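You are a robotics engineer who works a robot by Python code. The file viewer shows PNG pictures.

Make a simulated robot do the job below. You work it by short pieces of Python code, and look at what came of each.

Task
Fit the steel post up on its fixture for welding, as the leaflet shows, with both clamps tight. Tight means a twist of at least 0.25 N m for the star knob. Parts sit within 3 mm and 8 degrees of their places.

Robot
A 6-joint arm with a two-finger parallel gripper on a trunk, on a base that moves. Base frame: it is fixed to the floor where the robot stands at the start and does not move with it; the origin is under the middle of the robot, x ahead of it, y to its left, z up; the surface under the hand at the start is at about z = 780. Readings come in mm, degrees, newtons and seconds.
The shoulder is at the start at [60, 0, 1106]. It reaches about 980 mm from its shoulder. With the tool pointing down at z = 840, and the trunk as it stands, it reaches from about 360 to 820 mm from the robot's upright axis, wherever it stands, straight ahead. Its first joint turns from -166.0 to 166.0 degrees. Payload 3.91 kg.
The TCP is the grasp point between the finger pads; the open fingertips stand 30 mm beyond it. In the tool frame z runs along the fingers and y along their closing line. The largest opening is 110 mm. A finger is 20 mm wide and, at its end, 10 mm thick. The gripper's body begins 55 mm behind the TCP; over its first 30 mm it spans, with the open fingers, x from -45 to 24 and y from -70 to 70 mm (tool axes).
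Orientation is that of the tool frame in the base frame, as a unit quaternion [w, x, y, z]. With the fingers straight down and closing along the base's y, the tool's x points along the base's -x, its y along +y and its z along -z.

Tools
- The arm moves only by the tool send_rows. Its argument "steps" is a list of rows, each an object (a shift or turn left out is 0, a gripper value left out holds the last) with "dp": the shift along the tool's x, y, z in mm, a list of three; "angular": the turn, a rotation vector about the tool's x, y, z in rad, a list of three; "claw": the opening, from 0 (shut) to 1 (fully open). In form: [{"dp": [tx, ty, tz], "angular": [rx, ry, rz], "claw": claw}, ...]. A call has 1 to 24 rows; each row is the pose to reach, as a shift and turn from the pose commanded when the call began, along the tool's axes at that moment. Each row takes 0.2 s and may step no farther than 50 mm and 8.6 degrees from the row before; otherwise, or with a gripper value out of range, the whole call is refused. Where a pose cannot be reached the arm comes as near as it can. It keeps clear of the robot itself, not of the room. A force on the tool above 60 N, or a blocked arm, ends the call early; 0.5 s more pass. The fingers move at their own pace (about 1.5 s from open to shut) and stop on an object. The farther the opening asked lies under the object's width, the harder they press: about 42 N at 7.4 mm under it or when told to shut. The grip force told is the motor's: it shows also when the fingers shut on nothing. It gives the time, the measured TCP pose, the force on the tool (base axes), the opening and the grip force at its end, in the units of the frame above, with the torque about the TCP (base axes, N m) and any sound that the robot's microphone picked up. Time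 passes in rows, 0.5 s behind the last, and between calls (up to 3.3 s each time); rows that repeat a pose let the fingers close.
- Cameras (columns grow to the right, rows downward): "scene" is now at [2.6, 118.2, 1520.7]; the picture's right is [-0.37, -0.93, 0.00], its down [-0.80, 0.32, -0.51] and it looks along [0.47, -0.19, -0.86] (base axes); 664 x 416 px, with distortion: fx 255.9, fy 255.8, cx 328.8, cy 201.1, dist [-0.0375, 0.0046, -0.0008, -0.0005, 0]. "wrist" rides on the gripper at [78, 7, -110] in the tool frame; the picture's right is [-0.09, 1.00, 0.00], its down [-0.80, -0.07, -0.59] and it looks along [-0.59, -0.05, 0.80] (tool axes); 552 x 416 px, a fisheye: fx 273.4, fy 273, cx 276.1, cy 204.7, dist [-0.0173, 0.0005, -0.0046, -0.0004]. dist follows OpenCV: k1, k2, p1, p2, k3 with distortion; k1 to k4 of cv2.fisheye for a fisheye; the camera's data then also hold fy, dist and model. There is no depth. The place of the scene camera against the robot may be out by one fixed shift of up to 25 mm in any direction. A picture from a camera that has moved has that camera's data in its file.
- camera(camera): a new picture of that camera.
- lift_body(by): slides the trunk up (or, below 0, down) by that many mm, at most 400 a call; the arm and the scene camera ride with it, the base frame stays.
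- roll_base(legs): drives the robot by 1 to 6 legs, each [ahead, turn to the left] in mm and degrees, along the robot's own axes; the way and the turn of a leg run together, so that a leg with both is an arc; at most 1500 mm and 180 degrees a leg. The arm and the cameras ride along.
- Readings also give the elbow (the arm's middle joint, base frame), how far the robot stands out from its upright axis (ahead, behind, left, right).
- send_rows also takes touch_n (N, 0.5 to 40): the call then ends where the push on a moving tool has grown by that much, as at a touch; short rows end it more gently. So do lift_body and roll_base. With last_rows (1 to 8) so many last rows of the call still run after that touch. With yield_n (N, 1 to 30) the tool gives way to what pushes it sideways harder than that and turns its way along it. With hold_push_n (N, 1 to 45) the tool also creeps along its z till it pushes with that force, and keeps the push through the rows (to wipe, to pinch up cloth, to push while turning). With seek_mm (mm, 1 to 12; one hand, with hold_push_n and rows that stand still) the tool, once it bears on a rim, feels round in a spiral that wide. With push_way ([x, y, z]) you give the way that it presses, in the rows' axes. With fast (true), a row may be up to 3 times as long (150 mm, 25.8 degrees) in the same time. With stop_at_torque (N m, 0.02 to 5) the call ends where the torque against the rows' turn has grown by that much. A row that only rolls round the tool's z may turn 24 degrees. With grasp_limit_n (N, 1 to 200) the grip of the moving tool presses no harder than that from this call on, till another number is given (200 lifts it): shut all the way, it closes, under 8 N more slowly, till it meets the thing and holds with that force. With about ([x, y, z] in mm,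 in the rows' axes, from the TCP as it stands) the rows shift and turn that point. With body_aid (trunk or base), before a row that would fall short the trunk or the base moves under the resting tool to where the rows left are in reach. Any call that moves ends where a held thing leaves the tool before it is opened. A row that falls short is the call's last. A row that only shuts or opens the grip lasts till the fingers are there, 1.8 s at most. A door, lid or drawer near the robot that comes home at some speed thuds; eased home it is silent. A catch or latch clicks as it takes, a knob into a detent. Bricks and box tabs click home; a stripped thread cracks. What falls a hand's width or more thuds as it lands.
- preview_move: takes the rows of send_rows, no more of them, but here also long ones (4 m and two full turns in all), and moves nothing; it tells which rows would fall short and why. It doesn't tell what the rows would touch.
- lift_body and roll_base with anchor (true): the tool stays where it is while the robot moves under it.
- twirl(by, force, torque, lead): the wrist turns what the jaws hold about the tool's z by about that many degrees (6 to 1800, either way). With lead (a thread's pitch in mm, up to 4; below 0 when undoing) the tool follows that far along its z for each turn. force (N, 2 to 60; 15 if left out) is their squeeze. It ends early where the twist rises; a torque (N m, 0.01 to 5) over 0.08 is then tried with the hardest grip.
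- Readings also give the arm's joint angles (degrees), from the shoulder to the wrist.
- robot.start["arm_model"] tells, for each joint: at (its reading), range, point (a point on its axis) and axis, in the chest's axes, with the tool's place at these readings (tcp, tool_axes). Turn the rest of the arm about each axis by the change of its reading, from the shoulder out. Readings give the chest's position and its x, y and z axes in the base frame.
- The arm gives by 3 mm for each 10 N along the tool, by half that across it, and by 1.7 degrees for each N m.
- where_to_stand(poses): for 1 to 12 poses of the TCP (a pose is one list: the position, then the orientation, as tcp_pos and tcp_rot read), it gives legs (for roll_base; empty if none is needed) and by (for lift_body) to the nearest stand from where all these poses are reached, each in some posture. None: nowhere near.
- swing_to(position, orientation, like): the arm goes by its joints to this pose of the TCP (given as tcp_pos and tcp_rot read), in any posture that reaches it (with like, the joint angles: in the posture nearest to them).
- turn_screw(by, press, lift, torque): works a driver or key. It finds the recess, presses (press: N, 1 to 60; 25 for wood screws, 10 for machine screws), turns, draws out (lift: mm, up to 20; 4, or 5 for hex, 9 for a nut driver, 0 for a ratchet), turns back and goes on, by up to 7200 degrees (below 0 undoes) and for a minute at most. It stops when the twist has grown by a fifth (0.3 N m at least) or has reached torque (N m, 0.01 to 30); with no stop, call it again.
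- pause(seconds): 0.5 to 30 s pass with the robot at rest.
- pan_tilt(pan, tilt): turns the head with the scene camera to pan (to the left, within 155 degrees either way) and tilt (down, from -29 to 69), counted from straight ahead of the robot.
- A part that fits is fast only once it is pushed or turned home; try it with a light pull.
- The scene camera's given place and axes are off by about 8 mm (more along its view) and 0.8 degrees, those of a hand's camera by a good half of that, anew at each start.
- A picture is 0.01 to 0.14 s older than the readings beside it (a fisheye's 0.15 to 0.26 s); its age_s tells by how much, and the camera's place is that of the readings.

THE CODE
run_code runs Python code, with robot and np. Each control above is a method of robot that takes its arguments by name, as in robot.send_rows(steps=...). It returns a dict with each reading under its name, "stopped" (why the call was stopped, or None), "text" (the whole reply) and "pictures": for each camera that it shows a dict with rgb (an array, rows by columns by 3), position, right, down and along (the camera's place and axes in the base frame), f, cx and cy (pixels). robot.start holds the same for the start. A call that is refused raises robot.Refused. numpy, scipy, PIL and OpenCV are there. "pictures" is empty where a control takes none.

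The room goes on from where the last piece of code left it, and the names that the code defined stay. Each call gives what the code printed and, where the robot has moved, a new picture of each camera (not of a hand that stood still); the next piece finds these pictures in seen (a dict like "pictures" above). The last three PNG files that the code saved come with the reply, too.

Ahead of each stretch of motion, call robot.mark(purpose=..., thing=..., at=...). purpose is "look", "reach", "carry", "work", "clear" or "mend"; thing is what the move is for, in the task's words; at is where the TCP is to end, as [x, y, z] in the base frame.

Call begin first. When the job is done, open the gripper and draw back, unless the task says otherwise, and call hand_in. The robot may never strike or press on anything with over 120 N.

Request:
begin()

```text
The code runs in /workdir/runs/start0.
time_s: 0.0
tcp_pos: [325.2, -349.7, 1083.9]
tcp_rot: [0.0, 0.0, 1.0, -0.001]
force: [0.1, 0.3, -0.5]
moment: [0.0, 0.03, 0.02]
width: 110.0
grasp_force: 0.1
joint angles: [52.8, 12.8, 0.0, 115.5, 0.0, 51.8, -52.8]
elbow: [133.9, -101.7, 1488.8]
trunk travel left (down, up): [-531.0, 79.0]
robot x, y, heading: [-2.1, 2.5, 0.1]
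stands out: [383.0, 260.0, 263.0, 420.0]
chest position: [-0.3, 0.5, 1105.9]
chest axes: [[1.0, 0.0, 0.0], [0.0, 1.0, 0.0], [0.0, 0.0, 1.0]]
head pan, tilt: [-21.9, 59.6]
at 0 s; pictures: scene, wrist
```

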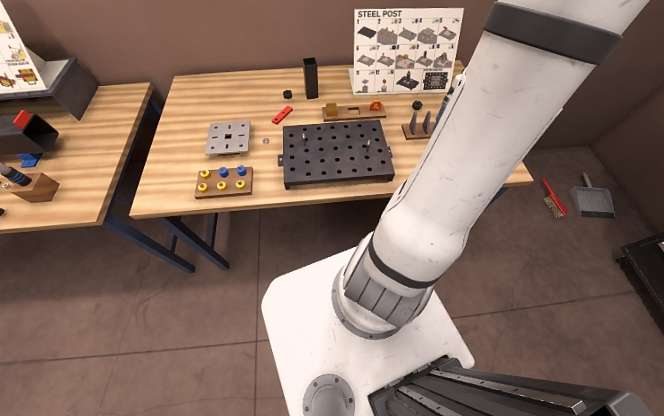

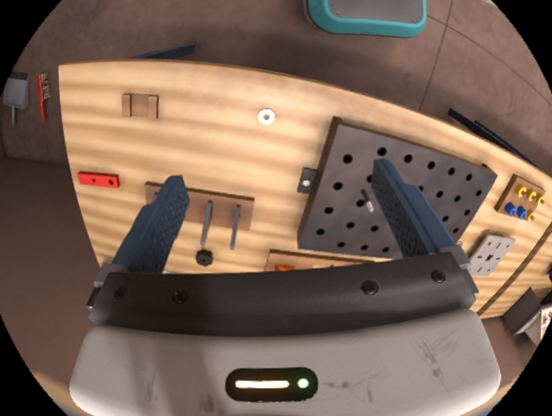

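```python
from PIL import Image
import cv2, os
print(os.getcwd())
s=robot.start
print({k:v for k,v in s.items() if k not in('pictures','text')})
for k,p in s['pictures'].items():
    print(k,{a:b for a,b in p.items() if a!='rgb'})
def crop(p,box,sc,name):
    im=Image.fromarray(p['rgb']).crop(box)
    im=im.resize((int(im.width*sc),int(im.height*sc)),Image.LANCZOS); im.save(name)
P=s['pictures']
crop(P['scene'],(340,0,480,105),8,'a.png')
crop(P['scene'],(180,40,460,210),5,'b.png')
crop(P['wrist'],(0,40,552,320),2.6,'c.png')
```

```text
/workdir/runs/start0
{'stopped': None, 'time_s': 0.0, 'tcp_pos': [325.2, -349.7, 1083.9], 'tcp_rot': [0.0, 0.0, 1.0, -0.001], 'force': [0.1, 0.3, -0.5], 'moment': [0.0, 0.03, 0.02], 'width': 110.0, 'grasp_force': 0.1, 'joint angles': [52.8, 12.8, 0.0, 115.5, 0.0, 51.8, -52.8], 'elbow': [133.9, -101.7, 1488.8], 'trunk travel left (down, up)': [-531.0, 79.0], 'robot x, y, heading': [-2.1, 2.5, 0.1], 'stands out': [383.0, 260.0, 263.0, 420.0], 'chest position': [-0.3, 0.5, 1105.9], 'chest axes': [[1.0, 0.0, 0.0], [0.0, 1.0, 0.0], [0.0, 0.0, 1.0]], 'head pan, tilt': [-21.9, 59.6], 'arm_model': {'at': [52.79, 12.75, 0.0, 115.48, 0.0, 51.76, -52.79], 'range': [[-164.0, 164.0], [-84.0, 118.0], [0.0, 0.0], [2.0, 147.0], [-164.0, 164.0], [-115.0, 115.0], [-172.0, 172.0]], 'point': [[60.0, 0.0, -159.8], [59.9, 0.0, 0.2], [76.0, -21.1, 117.2], [135.6, -99.7, 382.0], [206.0, -192.4, 338.4], [325.5, -349.8, 182.7], [325.5, -349.8, 112.7]], 'axis': [[0.0, 0.0, -1.0], [0.7964, 0.6047, 0.0], [0.0, 0.0, 0.0], [0.7964, 0.6047, 0.0], [0.475, -0.6256, -0.6189], [0.7964, 0.6048, 0.0], [0.0, -0.0001, -1.0]], 'slides': [False, False, False, False, False, False, False], 'tcp': [325.5, -349.8, -22.3], 'tool_axes': [[-1.0, 0.0, 0.0], [0.0, 1.0, -0.0001], [0.0, -0.0001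, -1.0]]}}
scene {'position': array([   2.6,  118.2, 1520.7]), 'right': array([-0.3726, -0.928 ,  0.    ]), 'down': array([-0.8004,  0.3213, -0.5061]), 'along': array([ 0.4697, -0.1886, -0.8625]), 'f': 255.9, 'cx': 328.8, 'cy': 201.1, 'fy': 255.8, 'dist': array([-0.0375,  0.0046, -0.0008, -0.0005,  0.    ]), 'model': 'radial', 'age_s': 0.11}
wrist {'position': array([ 248.6, -344. , 1195.2]), 'right': array([ 0.0881,  0.9961, -0.0014]), 'down': array([ 0.8017, -0.0701,  0.5936]), 'along': array([ 0.5912, -0.0534, -0.8047]), 'f': 273.4, 'cx': 276.1, 'cy': 204.7, 'fy': 273.0, 'dist': array([-0.0173,  0.0005, -0.0046, -0.0004]), 'model': 'fisheye', 'age_s': 0.165}
at 0 s; pictures: a.png, b.png, c.png
```

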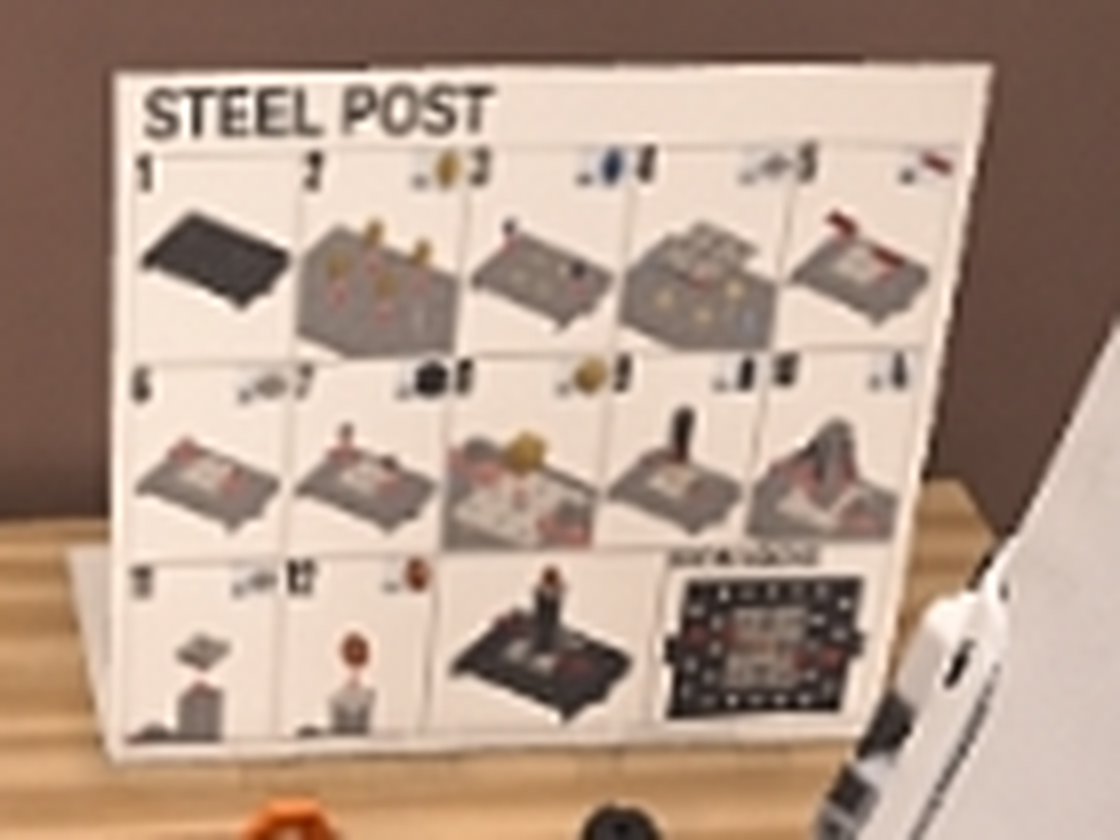

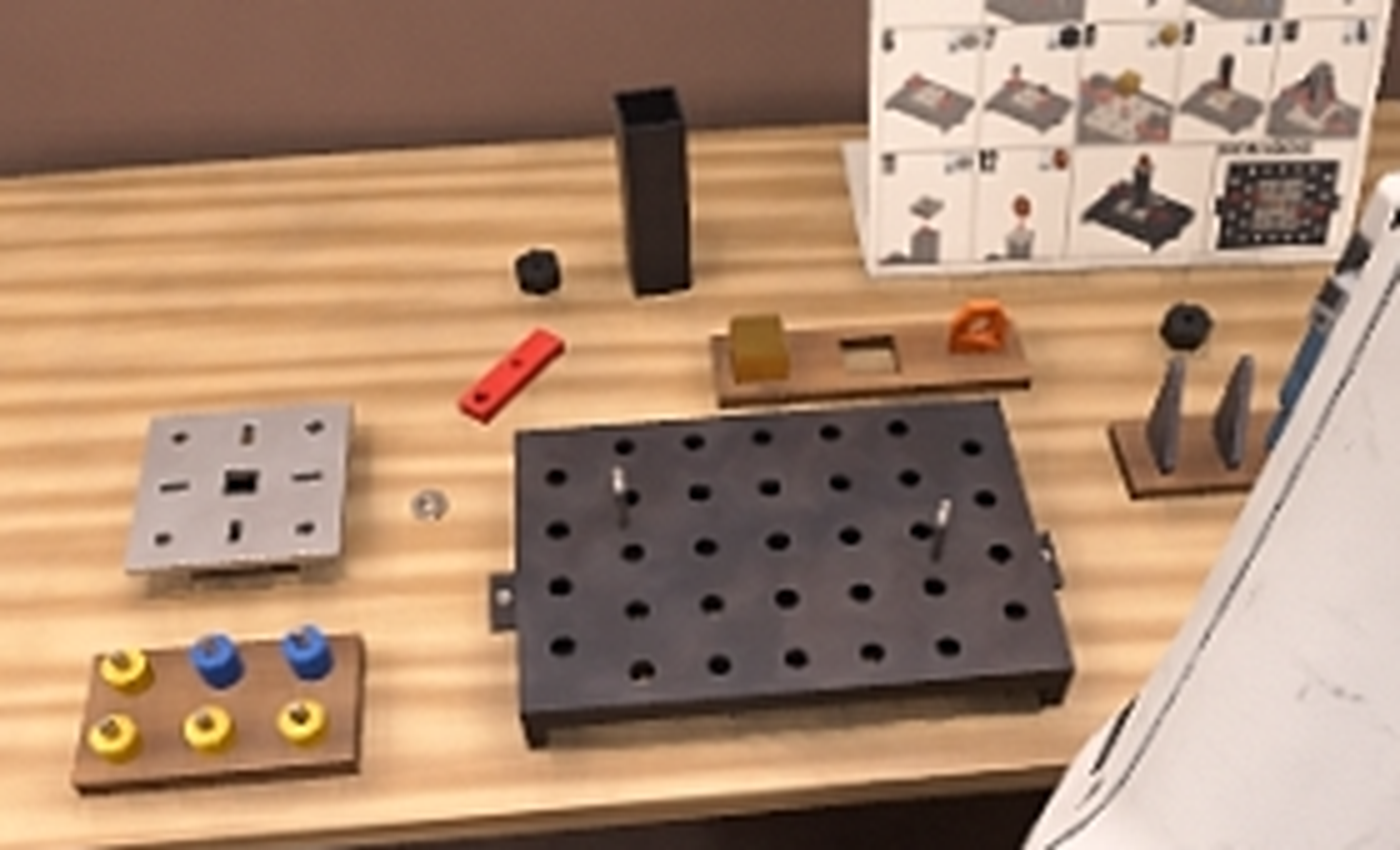

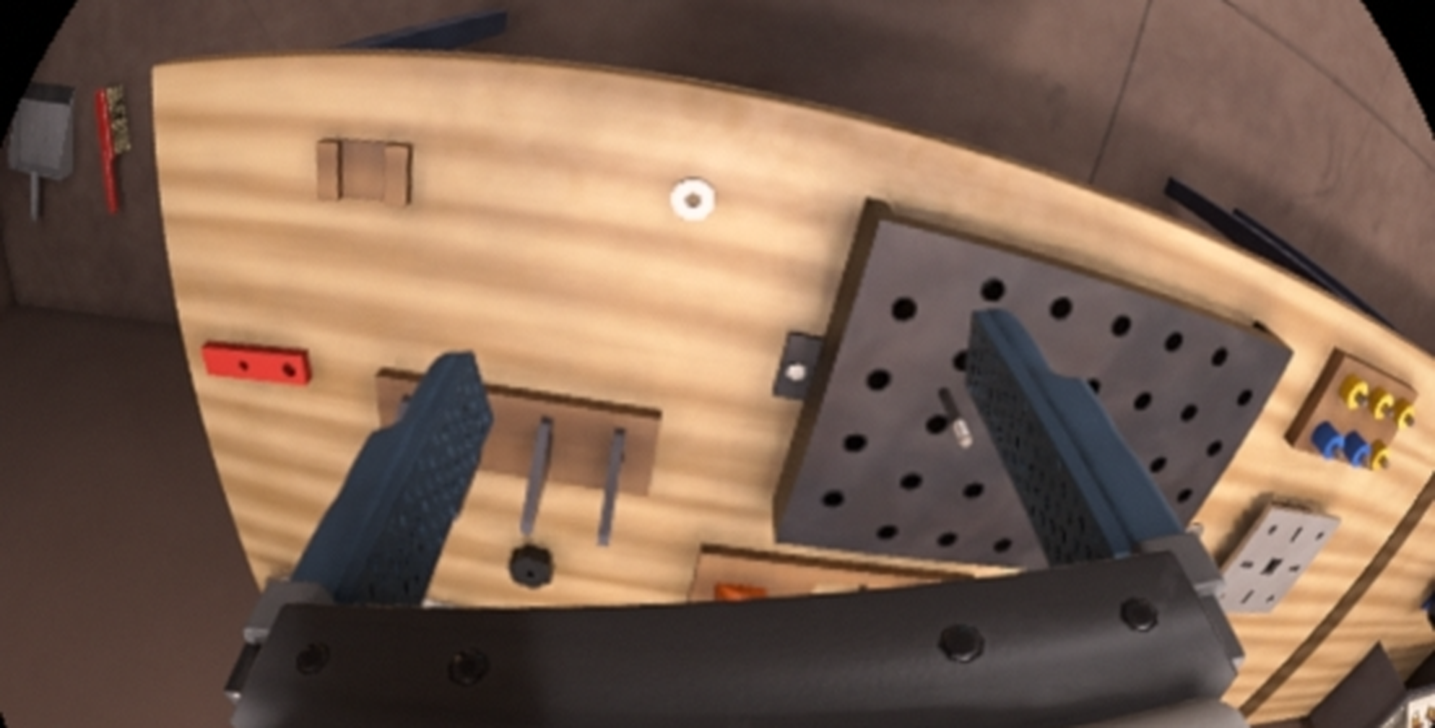

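```python
from scipy.spatial.transform import Rotation as Rot
np.set_printoptions(precision=2,suppress=True,linewidth=160)
def K_(p): return np.array([[p['f'],0,p['cx']],[0,p['fy'],p['cy']],[0,0,1.]])
def Rc(p): return np.stack([p['right'],p['down'],p['along']],1)
def ray(p,uv):
    uv=np.array(uv,float).reshape(-1,1,2)
    if p['model']=='fisheye': n=cv2.fisheye.undistortPoints(uv,K_(p),np.array(p['dist'],float))
    else: n=cv2.undistortPointsIter(uv,K_(p),np.array(p['dist'],float),None,None,(3,50,1e-9))
    n=n.reshape(-1,2); d=np.c_[n,np.ones(len(n))]@Rc(p).T
    return d/np.linalg.norm(d,axis=1,keepdims=True)
def onz(p,uv,z):
    d=ray(p,uv); o=np.array(p['position']); t=(z-o[2])/d[:,2]
    return (o+d*t[:,None]).squeeze()
def proj(p,X):
    X=np.array(X,float).reshape(-1,3); c=(X-p['position'])@Rc(p)
    if p['model']=='fisheye':
        r=np.hypot(c[:,0],c[:,1]); th=np.arctan2(r,c[:,2]); k=p['dist']
        td=th*(1+k[0]*th**2+k[1]*th**4+k[2]*th**6+k[3]*th**8); s=td/np.maximum(r,1e-9)
        x,y=c[:,0]*s,c[:,1]*s
    else:
        a,b=c[:,0]/c[:,2],c[:,1]/c[:,2]; r2=a*a+b*b; k=p['dist']
        g=1+k[0]*r2+k[1]*r2*r2+k[4]*r2**3
        x=a*g+2*k[2]*a*b+k[3]*(r2+2*a*a); y=b*g+k[2]*(r2+2*b*b)+2*k[3]*a*b
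    return np.c_[x*p['f']+p['cx'],y*p['fy']+p['cy']]
def ortho(p,z,xr,yr,sc=3,name=None,grid=50):
    # top view: up=+x, left=+y
    xs=np.arange(xr[1],xr[0],-1/sc); ys=np.arange(yr[1],yr[0],-1/sc)
    Xg,Yg=np.meshgrid(xs,ys,indexing='ij')
    uv=proj(p,np.c_[Xg.ravel(),Yg.ravel(),np.full(Xg.size,z)]).astype(np.float32).reshape(*Xg.shape,2)
    im=cv2.remap(np.ascontiguousarray(p['rgb']),uv[...,0],uv[...,1],cv2.INTER_CUBIC)
    if grid:
        ov=im.copy()
        for x in np.arange(np.ceil(xr[0]/grid)*grid,xr[1],grid):
            r=int(round((xr[1]-x)*sc)); cv2.line(ov,(0,r),(im.shape[1],r),(0,255,255),1); cv2.putText(im,str(int(x)),(2,r-2),0,.45,(0,255,0),1);cv2.putText(ov,str(int(x)),(2,r-2),0,.45,(0,255,0),1)
        for y in np.arange(np.ceil(yr[0]/grid)*grid,yr[1],grid):
            c=int(round((yr[1]-y)*sc)); cv2.line(ov,(c,0),(c,im.shape[0]),(0,255,255),1); cv2.putText(im,str(int(y)),(c+2,12),0,.45,(0,255,0),1);cv2.putText(ov,str(int(y)),(c+2,12),0,.45,(0,255,0),1)
        im=cv2.addWeighted(im,.75,ov,.25,0)
    if name: Image.fromarray(im).save(name)
    return im
def tri(obs):
    A=np.zeros((3,3));b=np.zeros(3)
    for p,uv in obs:
        d=ray(p,uv)[0];M=np.eye(3)-np.outer(d,d);A+=M;b+=M@p['position']
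    X=np.linalg.solve(A,b)
    return X,[np.round(proj(p,X)[0]-uv,1) for p,uv in obs]
S0,W0=P['scene'],P['wrist']
ortho(S0,780,(200,900),(-750,550),1.2,'a.png')
ortho(W0,780,(200,900),(-750,550),1.2,'b.png')
print(onz(S0,[(354,95),(450,92.5)],780))
print(robot.start['text'])
```

```text
[[ 874.44 -353.37  780.  ]
 [ 732.38 -770.2   780.  ]]
time_s: 0.0
tcp_pos: [325.2, -349.7, 1083.9]
tcp_rot: [0.0, 0.0, 1.0, -0.001]
force: [0.1, 0.3, -0.5]
moment: [0.0, 0.03, 0.02]
width: 110.0
grasp_force: 0.1
joint angles: [52.8, 12.8, 0.0, 115.5, 0.0, 51.8, -52.8]
elbow: [133.9, -101.7, 1488.8]
trunk travel left (down, up): [-531.0, 79.0]
robot x, y, heading: [-2.1, 2.5, 0.1]
stands out: [383.0, 260.0, 263.0, 420.0]
chest position: [-0.3, 0.5, 1105.9]
chest axes: [[1.0, 0.0, 0.0], [0.0, 1.0, 0.0], [0.0, 0.0, 1.0]]
head pan, tilt: [-21.9, 59.6]
at 0 s; pictures: a.png, b.png
```

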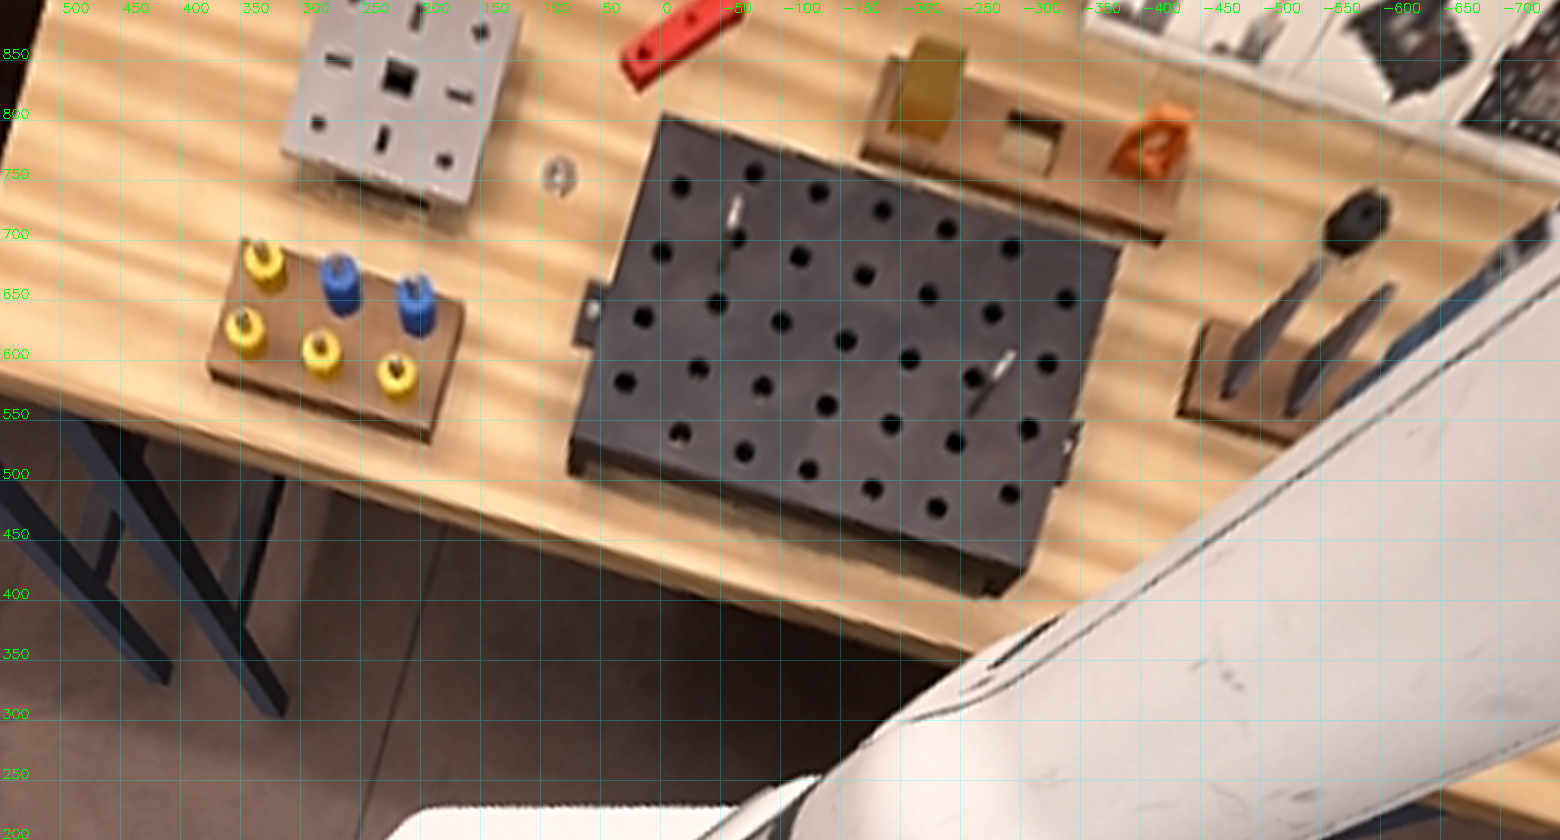

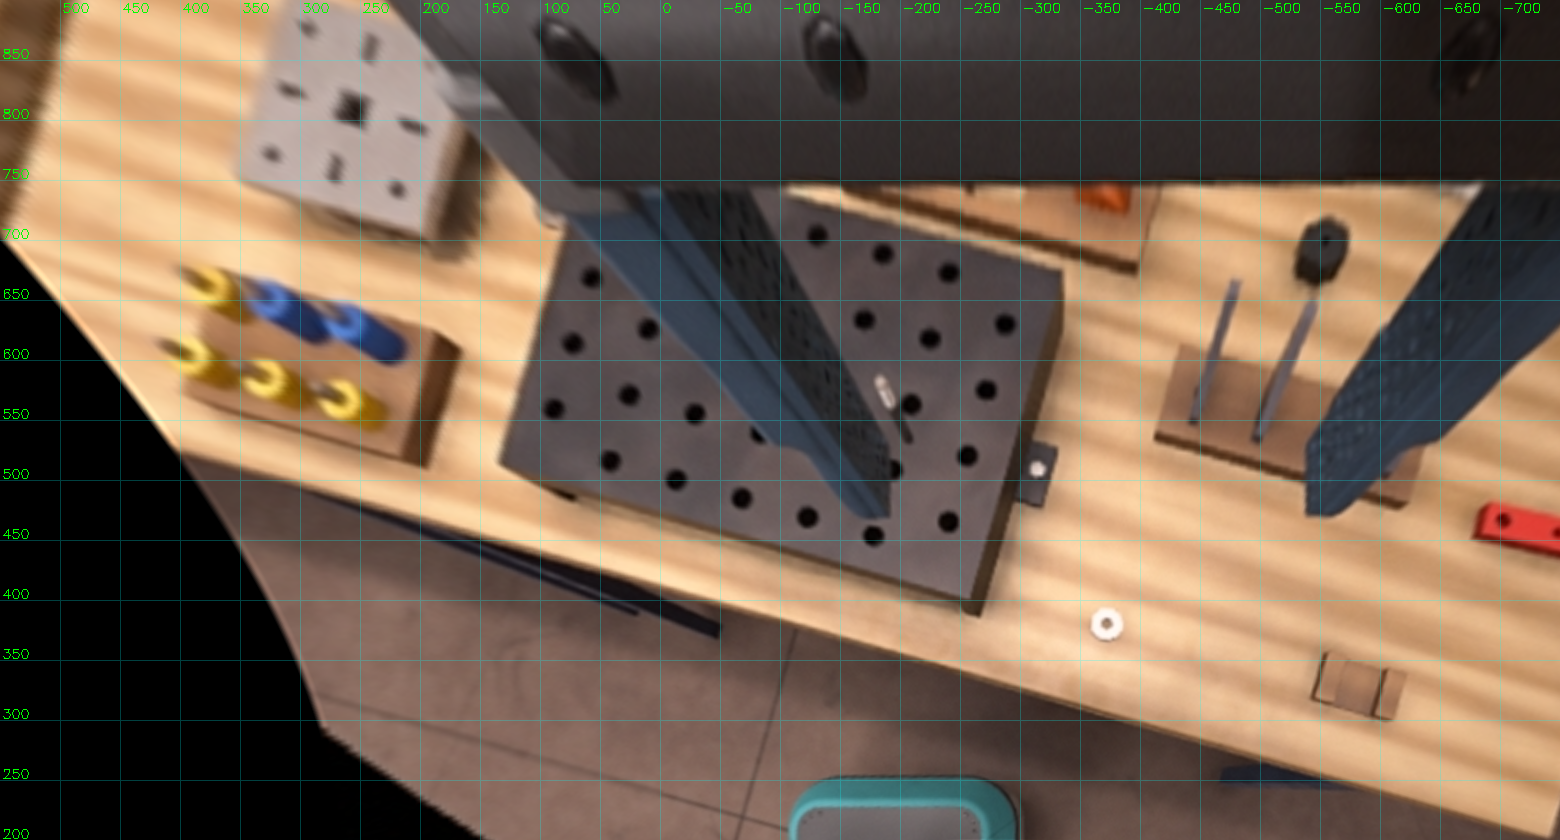

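```python
def shot(cam,n=1):
    ps=[robot.camera(camera=cam)['pictures'][cam] for i in range(n)]
    p=dict(ps[-1]); p['rgb']=np.clip(np.mean([q['rgb'].astype(float) for q in ps],0)+.5,0,255).astype(np.uint8); return p
r=robot.camera(camera='scene'); print(r['text'])
S0=shot('scene',4); W0=shot('wrist',4)
ortho(S0,780,(200,1250),(-1000,600),1.0,'a.png',100)
crop(S0,(390,40,560,210),7,'b.png')
crop(W0,(40,50,300,320),4.5,'c.png')
print(robot.camera(camera='wrist')['text'])
```

```text
taken
taken
at 0 s; pictures: a.png, b.png, c.png
```

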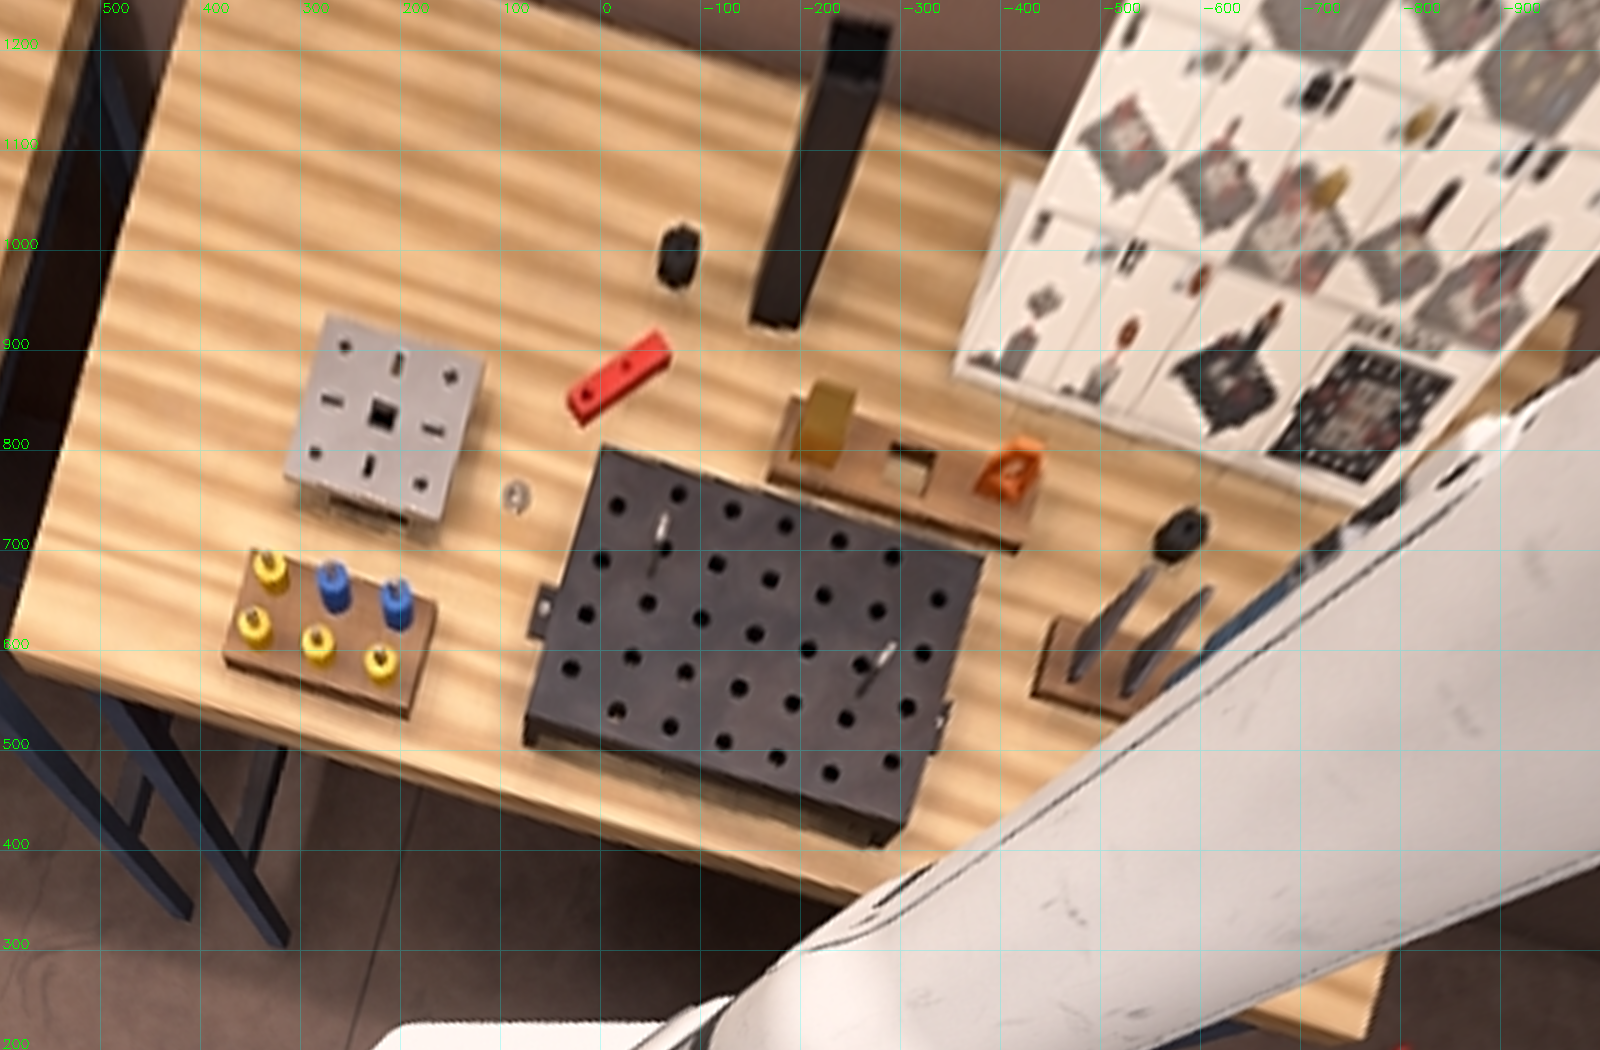

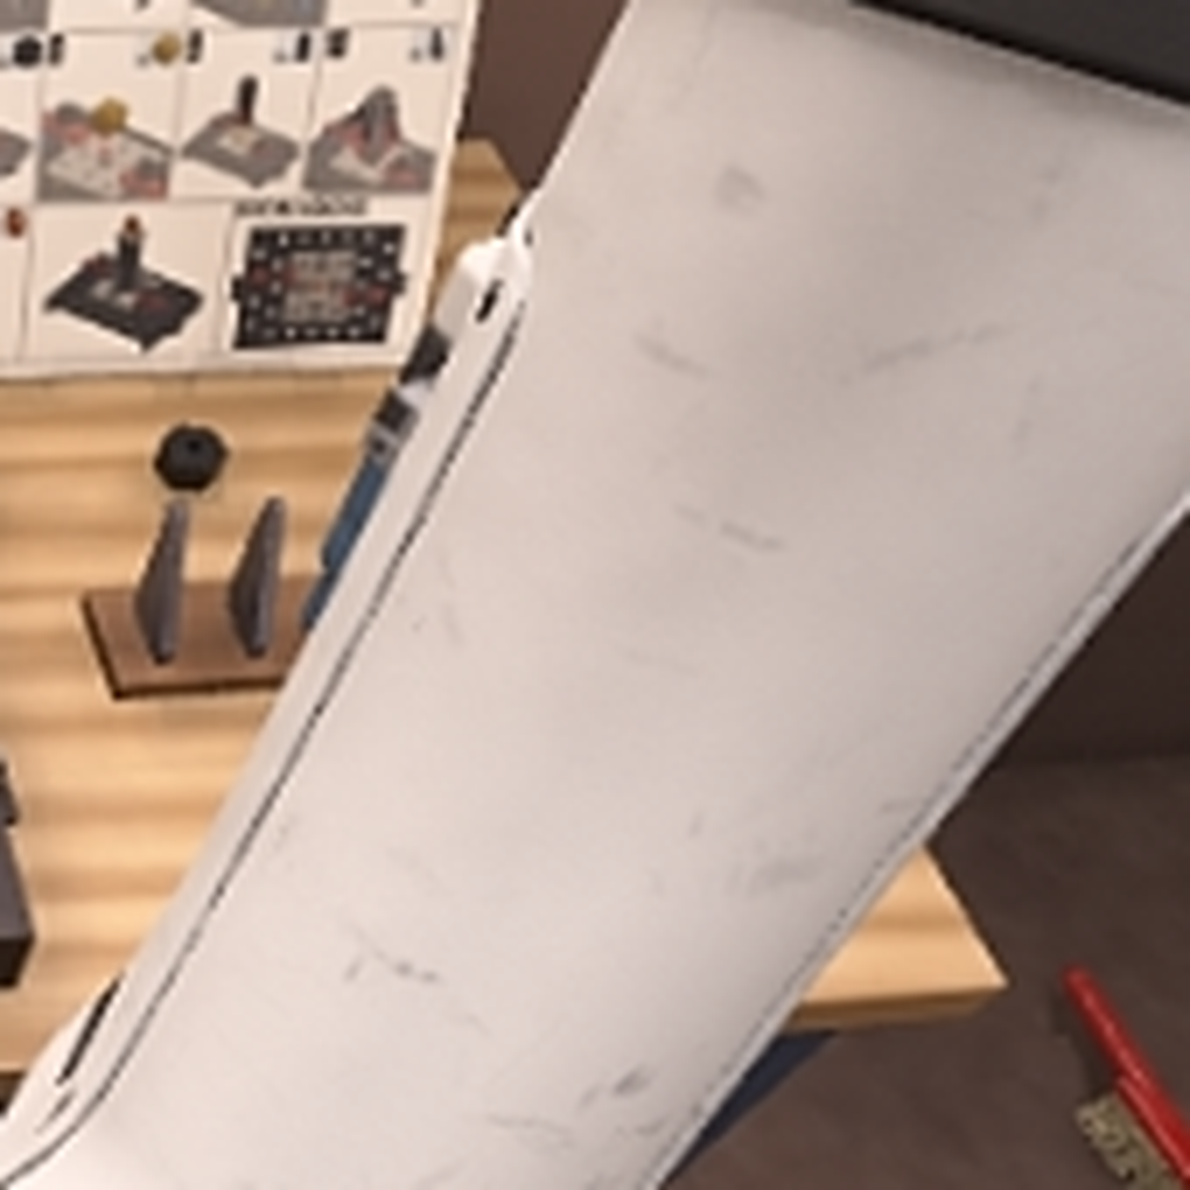

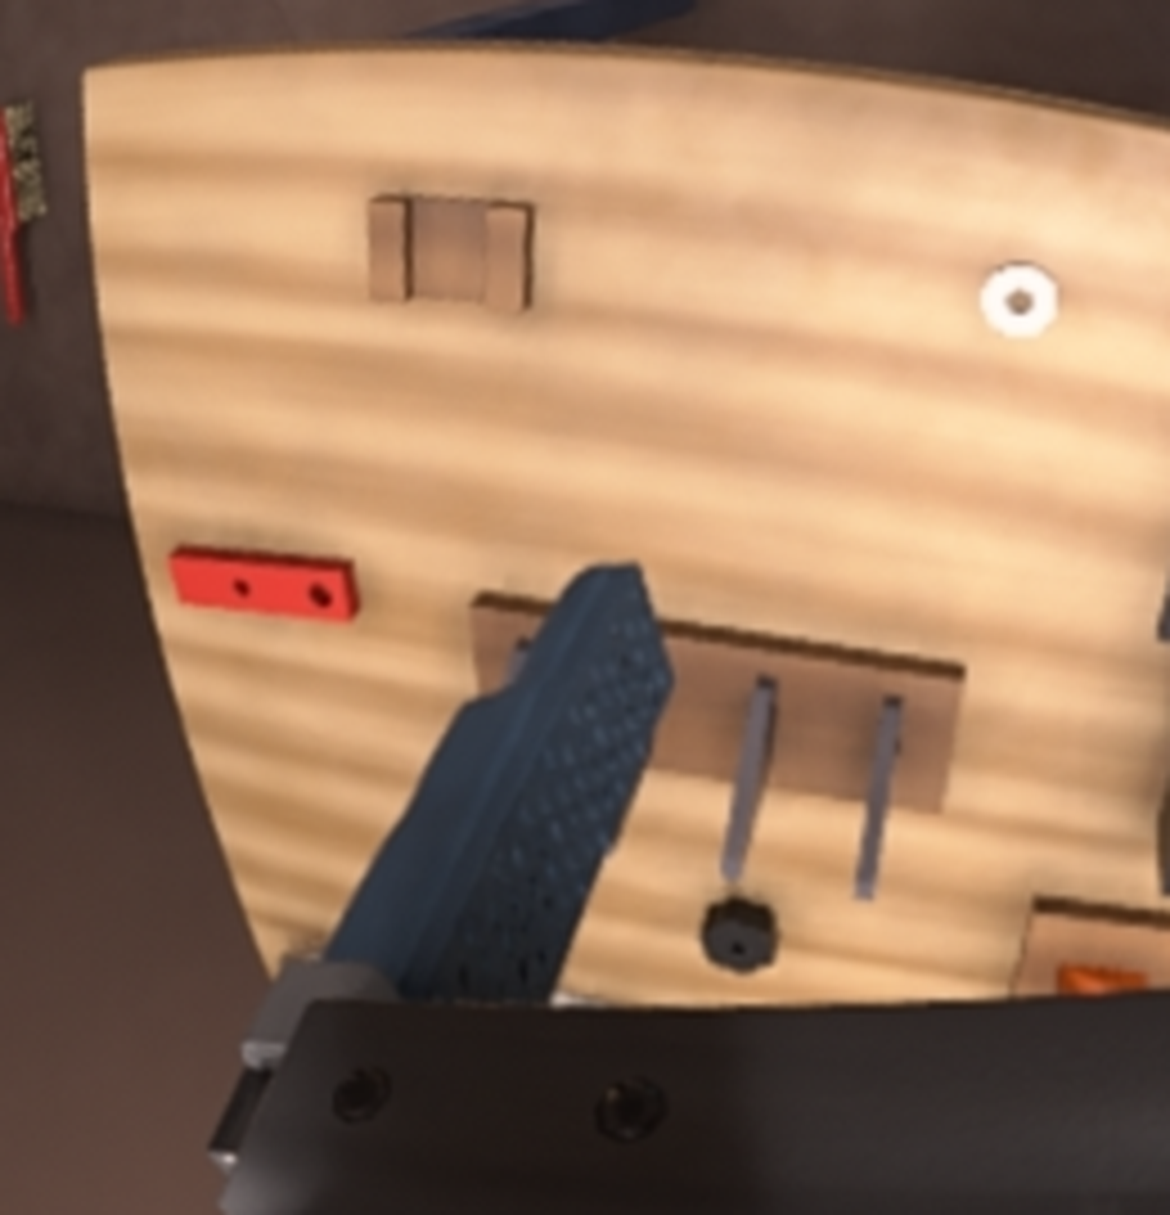

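```python
from scipy.optimize import least_squares
from scipy import ndimage as ndi
HOLES=[(a,b) for a in(-100,-50,0,50,100) for b in(-100,-50,0,50,100)]+[(a,b) for a in(-75,-25,25,75) for b in(-150,150)]
def Rz(d): return Rot.from_euler('z',d,degrees=True).as_matrix()
def blob(p,uv,r=5):
    g=p['rgb'].astype(float).mean(2); c=np.array(uv,float)
    for it in range(4):
        x0,y0=int(round(c[0])),int(round(c[1])); R=int(r+3)
        if x0-R<0 or y0-R<0 or x0+R>=g.shape[1] or y0+R>=g.shape[0]: return None
        yy,xx=np.mgrid[y0-R:y0+R+1,x0-R:x0+R+1]; w=g[y0-R:y0+R+1,x0-R:x0+R+1]; d=np.hypot(xx-c[0],yy-c[1])
        ring=w[(d>r)&(d<r+2)]; bg=np.median(ring); m=np.clip(bg*.8-w,0,bg*.4)*(d<=r)
        if m.sum()<1: return None
        c=np.array([(m*xx).sum(),(m*yy).sum()])/m.sum()
    if ring.std()/bg>.12: return None
    return c
def gridobs(p,c780,pitch,r):
    out=[]
    for a,b in HOLES:
        X=np.array([*c780,780])+Rz(-15.7)@np.array([a,b,0])*pitch/50
        u=proj(p,X)[0]; c=blob(p,u,r)
        if c is not None and np.linalg.norm(c-u)<3: out.append(((a,b),c))
    return out
oS=gridobs(S0,(616,-155),55.5,4); oW=gridobs(W0,(594,-100),56.8,7)
print(len(oS),len(oW))
for p,o in((S0,oS),(W0,oW)):
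    G=np.array([[a,b,0] for (a,b),c in o],float); U=np.array([c for _,c in o])
    f=lambda x:(proj(p,x[:3]+Rot.from_euler('zyx',x[3:],degrees=True).apply(G))-U).ravel()
    s_=least_squares(f,[560,-120,830,-15.7,0,0],loss='soft_l1',f_scale=.3); print(s_.x,np.abs(s_.fun).mean(),np.abs(s_.fun).max())
    p['fit']=s_.x
for z in (800,840,880): print(z,onz(S0,[(272,280),(262,305),(340,253),(370,301)],z))
```

```text
26 16
[ 553.11 -126.4   856.39  -15.91   -0.75    0.16] 0.050894478317874706 0.2642277709594225
[ 551.68 -129.67  831.35  -16.01    0.09   -0.12] 0.12790416608986366 1.7374962482148817
800 [[217.82 201.74 800.  ]
 [163.97 244.49 800.  ]
 [219.54  -4.22 800.  ]
 [ 66.53 -26.21 800.  ]]
840 [[205.88 197.11 840.  ]
 [155.01 237.48 840.  ]
 [207.5    2.57 840.  ]
 [ 62.98 -18.2  840.  ]]
880 [[193.93 192.47 880.  ]
 [146.05 230.47 880.  ]
 [195.46   9.37 880.  ]
 [ 59.43 -10.18 880.  ]]
at 0 s; pictures: none, as the robot has not moved
```

```python
def corr(p,fit,ref):
    Rf=Rot.from_euler('zyx',fit[3:],degrees=True).as_matrix(); Rr=Rz(ref[3]); M=Rr@Rf.T
    q=dict(p); q['position']=M@(p['position']-fit[:3])+ref[:3]
    for k in('right','down','along'): q[k]=M@p[k]
    return q
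REF=np.array([551.7,-129.7,831.3,-16.0])
S0c=corr(S0,S0['fit'],REF); W0c=corr(W0,W0['fit'],REF); print(S0c['position'])
def o2px(p,c,r): return proj(p,[900-r/1.2,550-c/1.2,780])[0]
for n,a,b in [('plate c',(399,78),(351,108)),('tab bolt',(1068,443),(1037,468)),('stud top',(1006,357),(881,382)),('guss top',(1320,262),(1235,283)),('knob',(1365,205),(1325,240)),('ypin',(397,362),(310,388)),('rack',(1180,408),(1157,432))]:
    print(n,tri([(S0c,o2px(S0,*a)),(W0c,o2px(W0,*b))]))
print('corner',tri([(S0c,(390+1005/7-.5,40+985/7-.5)),(W0c,(40+84/4.5-.5,50+73/4.5-.5))]))
B=Rz(-16)
def bs(c,r): return (180+c/5-.5,40+r/5-.5)
for n,px,z in [('knob1',bs(538,266),805),('post',bs(664,293),780),('posttop',bs(648,106),930),('clamp1',bs(512,372),790),('washer1',bs(429,505),782),('ypin',bs(112,735),830),('plate',bs(241,482),815),('gold',bs(757,332),830),('eye',bs(980,310),830),('leafL',(354,95),780),('leafR',(450,92.5),780)]:
    X=onz(S0c,px,z); print(n,X,B.T@X)
for n,px,z in [('clamp2',(99,180),790),('washer2',(266,116),782),('edge',(200,61),780),('edge',(400,113),780)]:
    X=onz(W0c,px,z); print(n,X,B.T@X)
# leaflet
U=np.array([(340+108/8,765/8),(340+880/8,740/8),(340+114/8,74/8),(340+992/8,66/8)])-.5
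def leaf(x):
    o=np.array([x[0],x[1],782]); R=Rz(x[2]); rt=R@[0,-1,0]; up=R@[np.sin(np.radians(x[3])),0,np.cos(np.radians(x[3]))]
    return np.array([o,o+rt*x[4],o+up*x[5],o+rt*x[4]+up*x[5]])
s_=least_squares(lambda x:(proj(S0c,leaf(x))-U).ravel(),[850,-340,-16,15,420,320]);print(s_.x,s_.fun);LF=leaf(s_.x);print(LF)
```

```text
[  10.32  117.6  1502.09]
plate c (array([760.62, 204.96, 817.06]), [array([-0. , -0.1]), array([ 0. , -0.1])])
tab bolt (array([ 496.79, -315.64,  800.76]), [array([0., 0.]), array([0. , 0.1])])
stud top (array([ 500.78, -223.07,  880.38]), [array([-0., -0.]), array([ 0., -0.])])
guss top (array([ 575.33, -450.31,  868.97]), [array([-0. ,  0.2]), array([-0. ,  0.4])])
knob (array([ 676.53, -542.95,  803.22]), [array([-0. ,  0.4]), array([-0.1,  0.8])])
ypin (array([531.38, 204.61, 837.24]), [array([-0. , -0.1]), array([-0. , -0.2])])
rack (array([ 533.39, -412.54,  788.48]), [array([-0. , -0.1]), array([-0. , -0.1])])
corner (array([ 203.1 , -740.39,  780.45]), [array([-0.3,  0.1]), array([-0.4, -0. ])])
knob1 [925.6  -69.68 805.  ] [908.95 188.15 805.  ]
post [ 885.   -165.43  780.  ] [896.31  84.92 780.  ]
posttop [ 910.89 -169.48  930.  ] [922.32  88.16 930.  ]
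clamp1 [827.94 -15.76 790.  ] [800.21 213.07 790.  ]
washer1 [721.8   82.04 782.  ] [671.23 277.82 782.  ]
ypin [561.35 319.74 830.  ] [451.47 462.09 830.  ]
plate [762.29 205.26 815.  ] [676.19 407.42 815.  ]
gold [ 755.22 -197.03  830.  ] [780.27  18.77 830.  ]
eye [ 715.42 -370.27  830.  ] [ 789.76 -158.73  830.  ]
leafL [ 838.74 -339.26  780.  ] [899.77 -94.93 780.  ]
leafR [ 704.24 -743.38  780.  ] [ 881.86 -520.47  780.  ]
clamp2 [ 452.52 -721.18  790.  ] [ 633.77 -568.51  790.  ]
washer2 [ 378.83 -371.83  782.  ] [ 466.64 -253.01  782.  ]
edge [ 276.87 -461.16  780.  ] [ 393.26 -366.98  780.  ]
edge [ 382.38 -149.48  780.  ] [408.77 -38.29 780.  ]
[ 837.36 -333.51  -17.88   31.46  428.24  306.26] [-0.04 -0.    0.01  0.01  0.04  0.03 -0.01 -0.03]
[[ 837.36 -333.51  782.  ]
 [ 705.91 -741.07  782.  ]
 [ 989.49 -382.57 1043.24]
 [ 858.04 -790.14 1043.24]]
at 0 s; pictures: none, as the robot has not moved
```

```python
D0=np.array([[-1,0,0],[0,1,0],[0,0,-1.]])
def Rdown(yaw,pitch=0): # pitch>0: fingers lean forward
    return Rz(yaw)@Rot.from_euler('y',-pitch,degrees=True).as_matrix()@D0
def quat(R): q=Rot.from_matrix(R).as_quat(); return [float(q[3]),float(q[0]),float(q[1]),float(q[2])]
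def mat(q): return Rot.from_quat([q[1],q[2],q[3],q[0]]).as_matrix()
def fx(a,b,z=0): return REF[:3]+Rz(REF[3])@np.array([a,b,z],float)
poses=[([926,-70,812],0),([908,-169,1080],-16),([452,-721,812],-90),([379,-372,811],-45),([561,320,850],30),(fx(-50,50,50),-16),(fx(-50,-50,50),-16),(fx(-50,-50,130),-16),(fx(0,0,300),-16),([676,-543,812],-40)]
print(robot.where_to_stand(poses=[list(map(float,p))+quat(Rdown(y)) for p,y in poses]))
```

```text
{'stopped': None, 'text': 'legs: [[0.0, -26.6], [167.7, 0.0], [0.0, 26.6]]\nby: 0.0', 'legs': [[0.0, -26.6], [167.7, 0.0], [0.0, 26.6]], 'by': 0.0, 'pictures': {}}
at 0 s; pictures: scene, wrist
```

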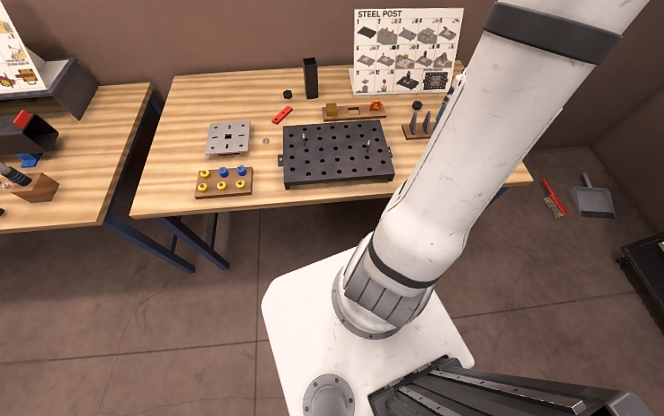

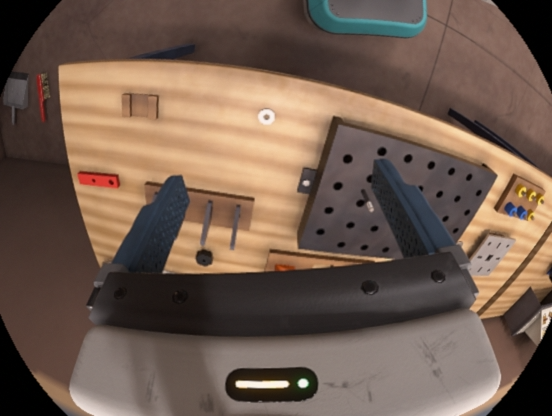

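```python
from scipy.spatial.transform import Slerp
ST=dict(robot.start)
def upd(r,show=True):
    global ST
    if 'tcp_pos' in r: ST=r
    if show:
        R=mat(r['tcp_rot']); e=Rot.from_matrix(R@D0.T).as_euler('ZYX',degrees=True)
        print('t',r['time_s'],'pos',r['tcp_pos'],'ypr',e,'F',r['force'],'M',r['moment'],'w',r['width'],'g',r['grasp_force'],'stop',r['stopped'])
        known=('time_s','tcp_pos','tcp_rot','force:','moment','width','grasp_force','joint angles','elbow','trunk travel','robot x','stands out','chest','head pan')
        ex=[l for l in r['text'].split('\n') if not l.startswith(known)]
        if ex: print('   ',ex)
    return r
def cur(): return np.array(ST['tcp_pos'],float),mat(ST['tcp_rot'])
def path(pts,rad):
    pts=[np.array(p,float) for p in pts]; out=[pts[0]]; idx=[0.]
    def line(a,b,i0,i1):
        for t in np.linspace(0,1,41)[1:]: out.append(a+(b-a)*t); idx.append(i0+(i1-i0)*t)
    for i in range(1,len(pts)-1):
        a,b,c=pts[i-1],pts[i],pts[i+1]; la,lc=np.linalg.norm(b-a)+1e-9,np.linalg.norm(c-b)+1e-9
        ra,rc=min(rad,la*.5),min(rad,lc*.5); p0=b+(a-b)*ra/la; p2=b+(c-b)*rc/lc
        line(out[-1],p0,idx[-1],i-ra/la)
        for t in np.linspace(0,1,21)[1:]:
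            out.append((1-t)**2*p0+2*t*(1-t)*b+t*t*p2); idx.append(i-(1-t)**2*ra/la+t*t*rc/lc)
    line(out[-1],pts[-1],idx[-1],len(pts)-1.)
    return np.array(out),np.array(idx)
def plan(wps,v=46,w=8,rad=50,slow=None):
    # wps: (pos,R or None,opening mm or None)
    p0,R0=cur(); pts=[p0];Rs=[R0];cl=[None]
    for wp in wps:
        pts.append(np.array(wp[0],float)); Rs.append(wp[1] if len(wp)>1 and wp[1] is not None else Rs[-1]); cl.append(wp[2] if len(wp)>2 else None)
    Q,I=path(pts,rad); sl=Slerp(np.arange(len(Rs)),Rot.from_matrix(np.array(Rs))); I=np.clip(I,0,len(Rs)-1); RR=sl(I)
    ds=np.linalg.norm(np.diff(Q,axis=0),axis=1); da=np.degrees((RR[:-1].inv()*RR[1:]).magnitude())
    c=np.maximum(ds/v,da/w)+1e-9; C=np.r_[0,np.cumsum(c)]; m=(C[1:]+C[:-1])/2
    g=np.minimum(1,np.minimum(np.sqrt(m/.7+.1),np.sqrt((C[-1]-m)/1.2+.04)))
    T=np.r_[0,np.cumsum(c/g)]; n=max(1,int(np.ceil(T[-1]))); ts=np.linspace(0,T[-1],n+1)[1:]
    out=[]
    for t in ts:
        i=np.interp(t,T,I); out.append((np.array([np.interp(t,T,Q[:,k]) for k in range(3)]),sl(min(i,len(Rs)-1)).as_matrix(),cl[min(len(cl)-1,int(np.ceil(i-1e-6)))]))
    return out
def rows_of(poses,p0,R0):
    rows=[]
    for p,R,c in poses:
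        d={'dp':(R0.T@(p-p0)).tolist(),'angular':Rot.from_matrix(R0.T@R).as_rotvec().tolist()}
        if c is not None: d['claw']=float(c)/110
        rows.append(d)
    return rows
def go(wps,v=46,w=8,rad=50,prev=False,**kw):
    ps=plan(wps,v,w,rad); p0,R0=cur()
    if prev:
        k=int(np.ceil(len(ps)/24)); print(len(ps),robot.preview_move(steps=rows_of(ps[::-1][::k][::-1],p0,R0))['text']); return
    while ps:
        ch,ps=ps[:24],ps[24:]
        r=upd(robot.send_rows(steps=rows_of(ch,p0,R0),**kw),show=not ps)
        if r['stopped']:
            if ps: upd(r)
            break
        p0,R0=ch[-1][:2]
    return r
def mark(pu,th,at): robot.mark(purpose=pu,thing=th,at=[float(x) for x in at])
mark('reach','the bench with the fixture',[344,-450,1084])
r=upd(robot.roll_base(legs=[[138,-17]])); print(r['text'])
go([([750,-535,1018],Rdown(-18,38))],prev=True)
```

```text
t 2.0 pos [348.3, -439.0, 1083.4] ypr [-16.68  -0.11   0.02] F [0.0, -0.2, 0.3] M [0.0, -0.03, -0.02] w 110.0 g 0.0 stop None
time_s: 2.0
tcp_pos: [348.3, -439.0, 1083.4]
tcp_rot: [0.001, 0.145, 0.989, 0.0]
force: [0.0, -0.2, 0.3]
moment: [0.0, -0.03, -0.02]
width: 110.0
grasp_force: 0.0
joint angles: [52.8, 12.7, 0.0, 115.5, 0.0, 51.8, -52.8]
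elbow: [239.2, -145.7, 1490.5]
trunk travel left (down, up): [-531.0, 79.0]
robot x, y, heading: [136.9, -9.5, -16.7]
stands out: [382.0, 260.0, 263.0, 420.0]
chest position: [136.8, -10.2, 1105.4]
chest axes: [[0.9576, -0.2881, 0.0003], [0.2881, 0.9576, 0.0001], [-0.0003, 0.0, 1.0]]
head pan, tilt: [-21.9, 59.6]
11 every row is in reach
at 2 s; pictures: scene, wrist
```

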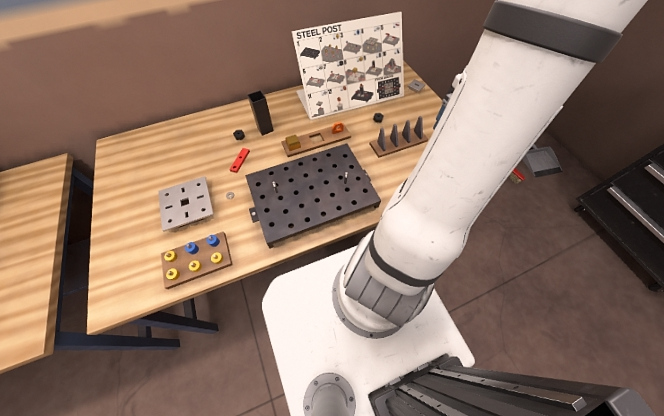

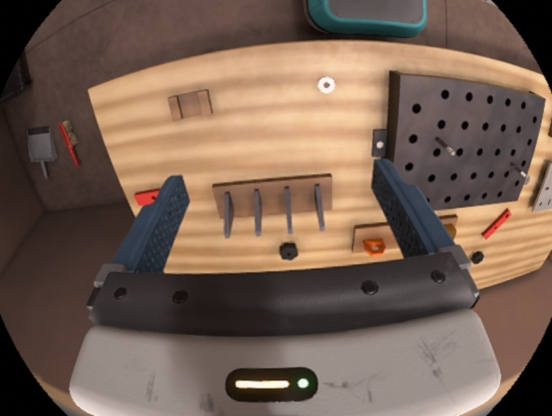

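```python
def wshot(n=4):
    p=shot('wrist',n); p['tcp'],p['R']=cur(); p['w']=ST['width']; return p
W0['tcp']=np.array(robot.start['tcp_pos']);W0['R']=mat(robot.start['tcp_rot'])
S1=shot('scene',4); W1=wshot()
mark('look','leaflet',[750,-535,1018])
go([([750,-535,1018],Rdown(-18,38))])
W2=wshot(6); S2=shot('scene',4)
def rect(p,LF,sc=3.5,m=15):
    o=LF[2]; rt=LF[1]-LF[0]; w=np.linalg.norm(rt); rt=rt/w; dn=LF[0]-LF[2]; h=np.linalg.norm(dn); dn=dn/h
    a,b=np.meshgrid(np.arange(-m,w+m,1/sc),np.arange(-m,h+m,1/sc))
    uv=proj(p,o+a.reshape(-1,1)*rt+b.reshape(-1,1)*dn).astype(np.float32).reshape(*a.shape,2)
    return cv2.remap(np.ascontiguousarray(p['rgb']),uv[...,0],uv[...,1],cv2.INTER_LANCZOS4)
L=rect(W2,LF); Image.fromarray(L).save('a.png')
```

```text
t 4.6 pos [750.3, -536.1, 1018.9] ypr [-18.31 -37.8    0.19] F [-0.1, 0.1, 0.3] M [-0.01, 0.02, -0.03] w 110.0 g 0.1 stop None
    ["joints allow a turn about the tool's z of: [230.0, -110.0]"]
at 5 s; pictures: scene, wrist, a.png
```

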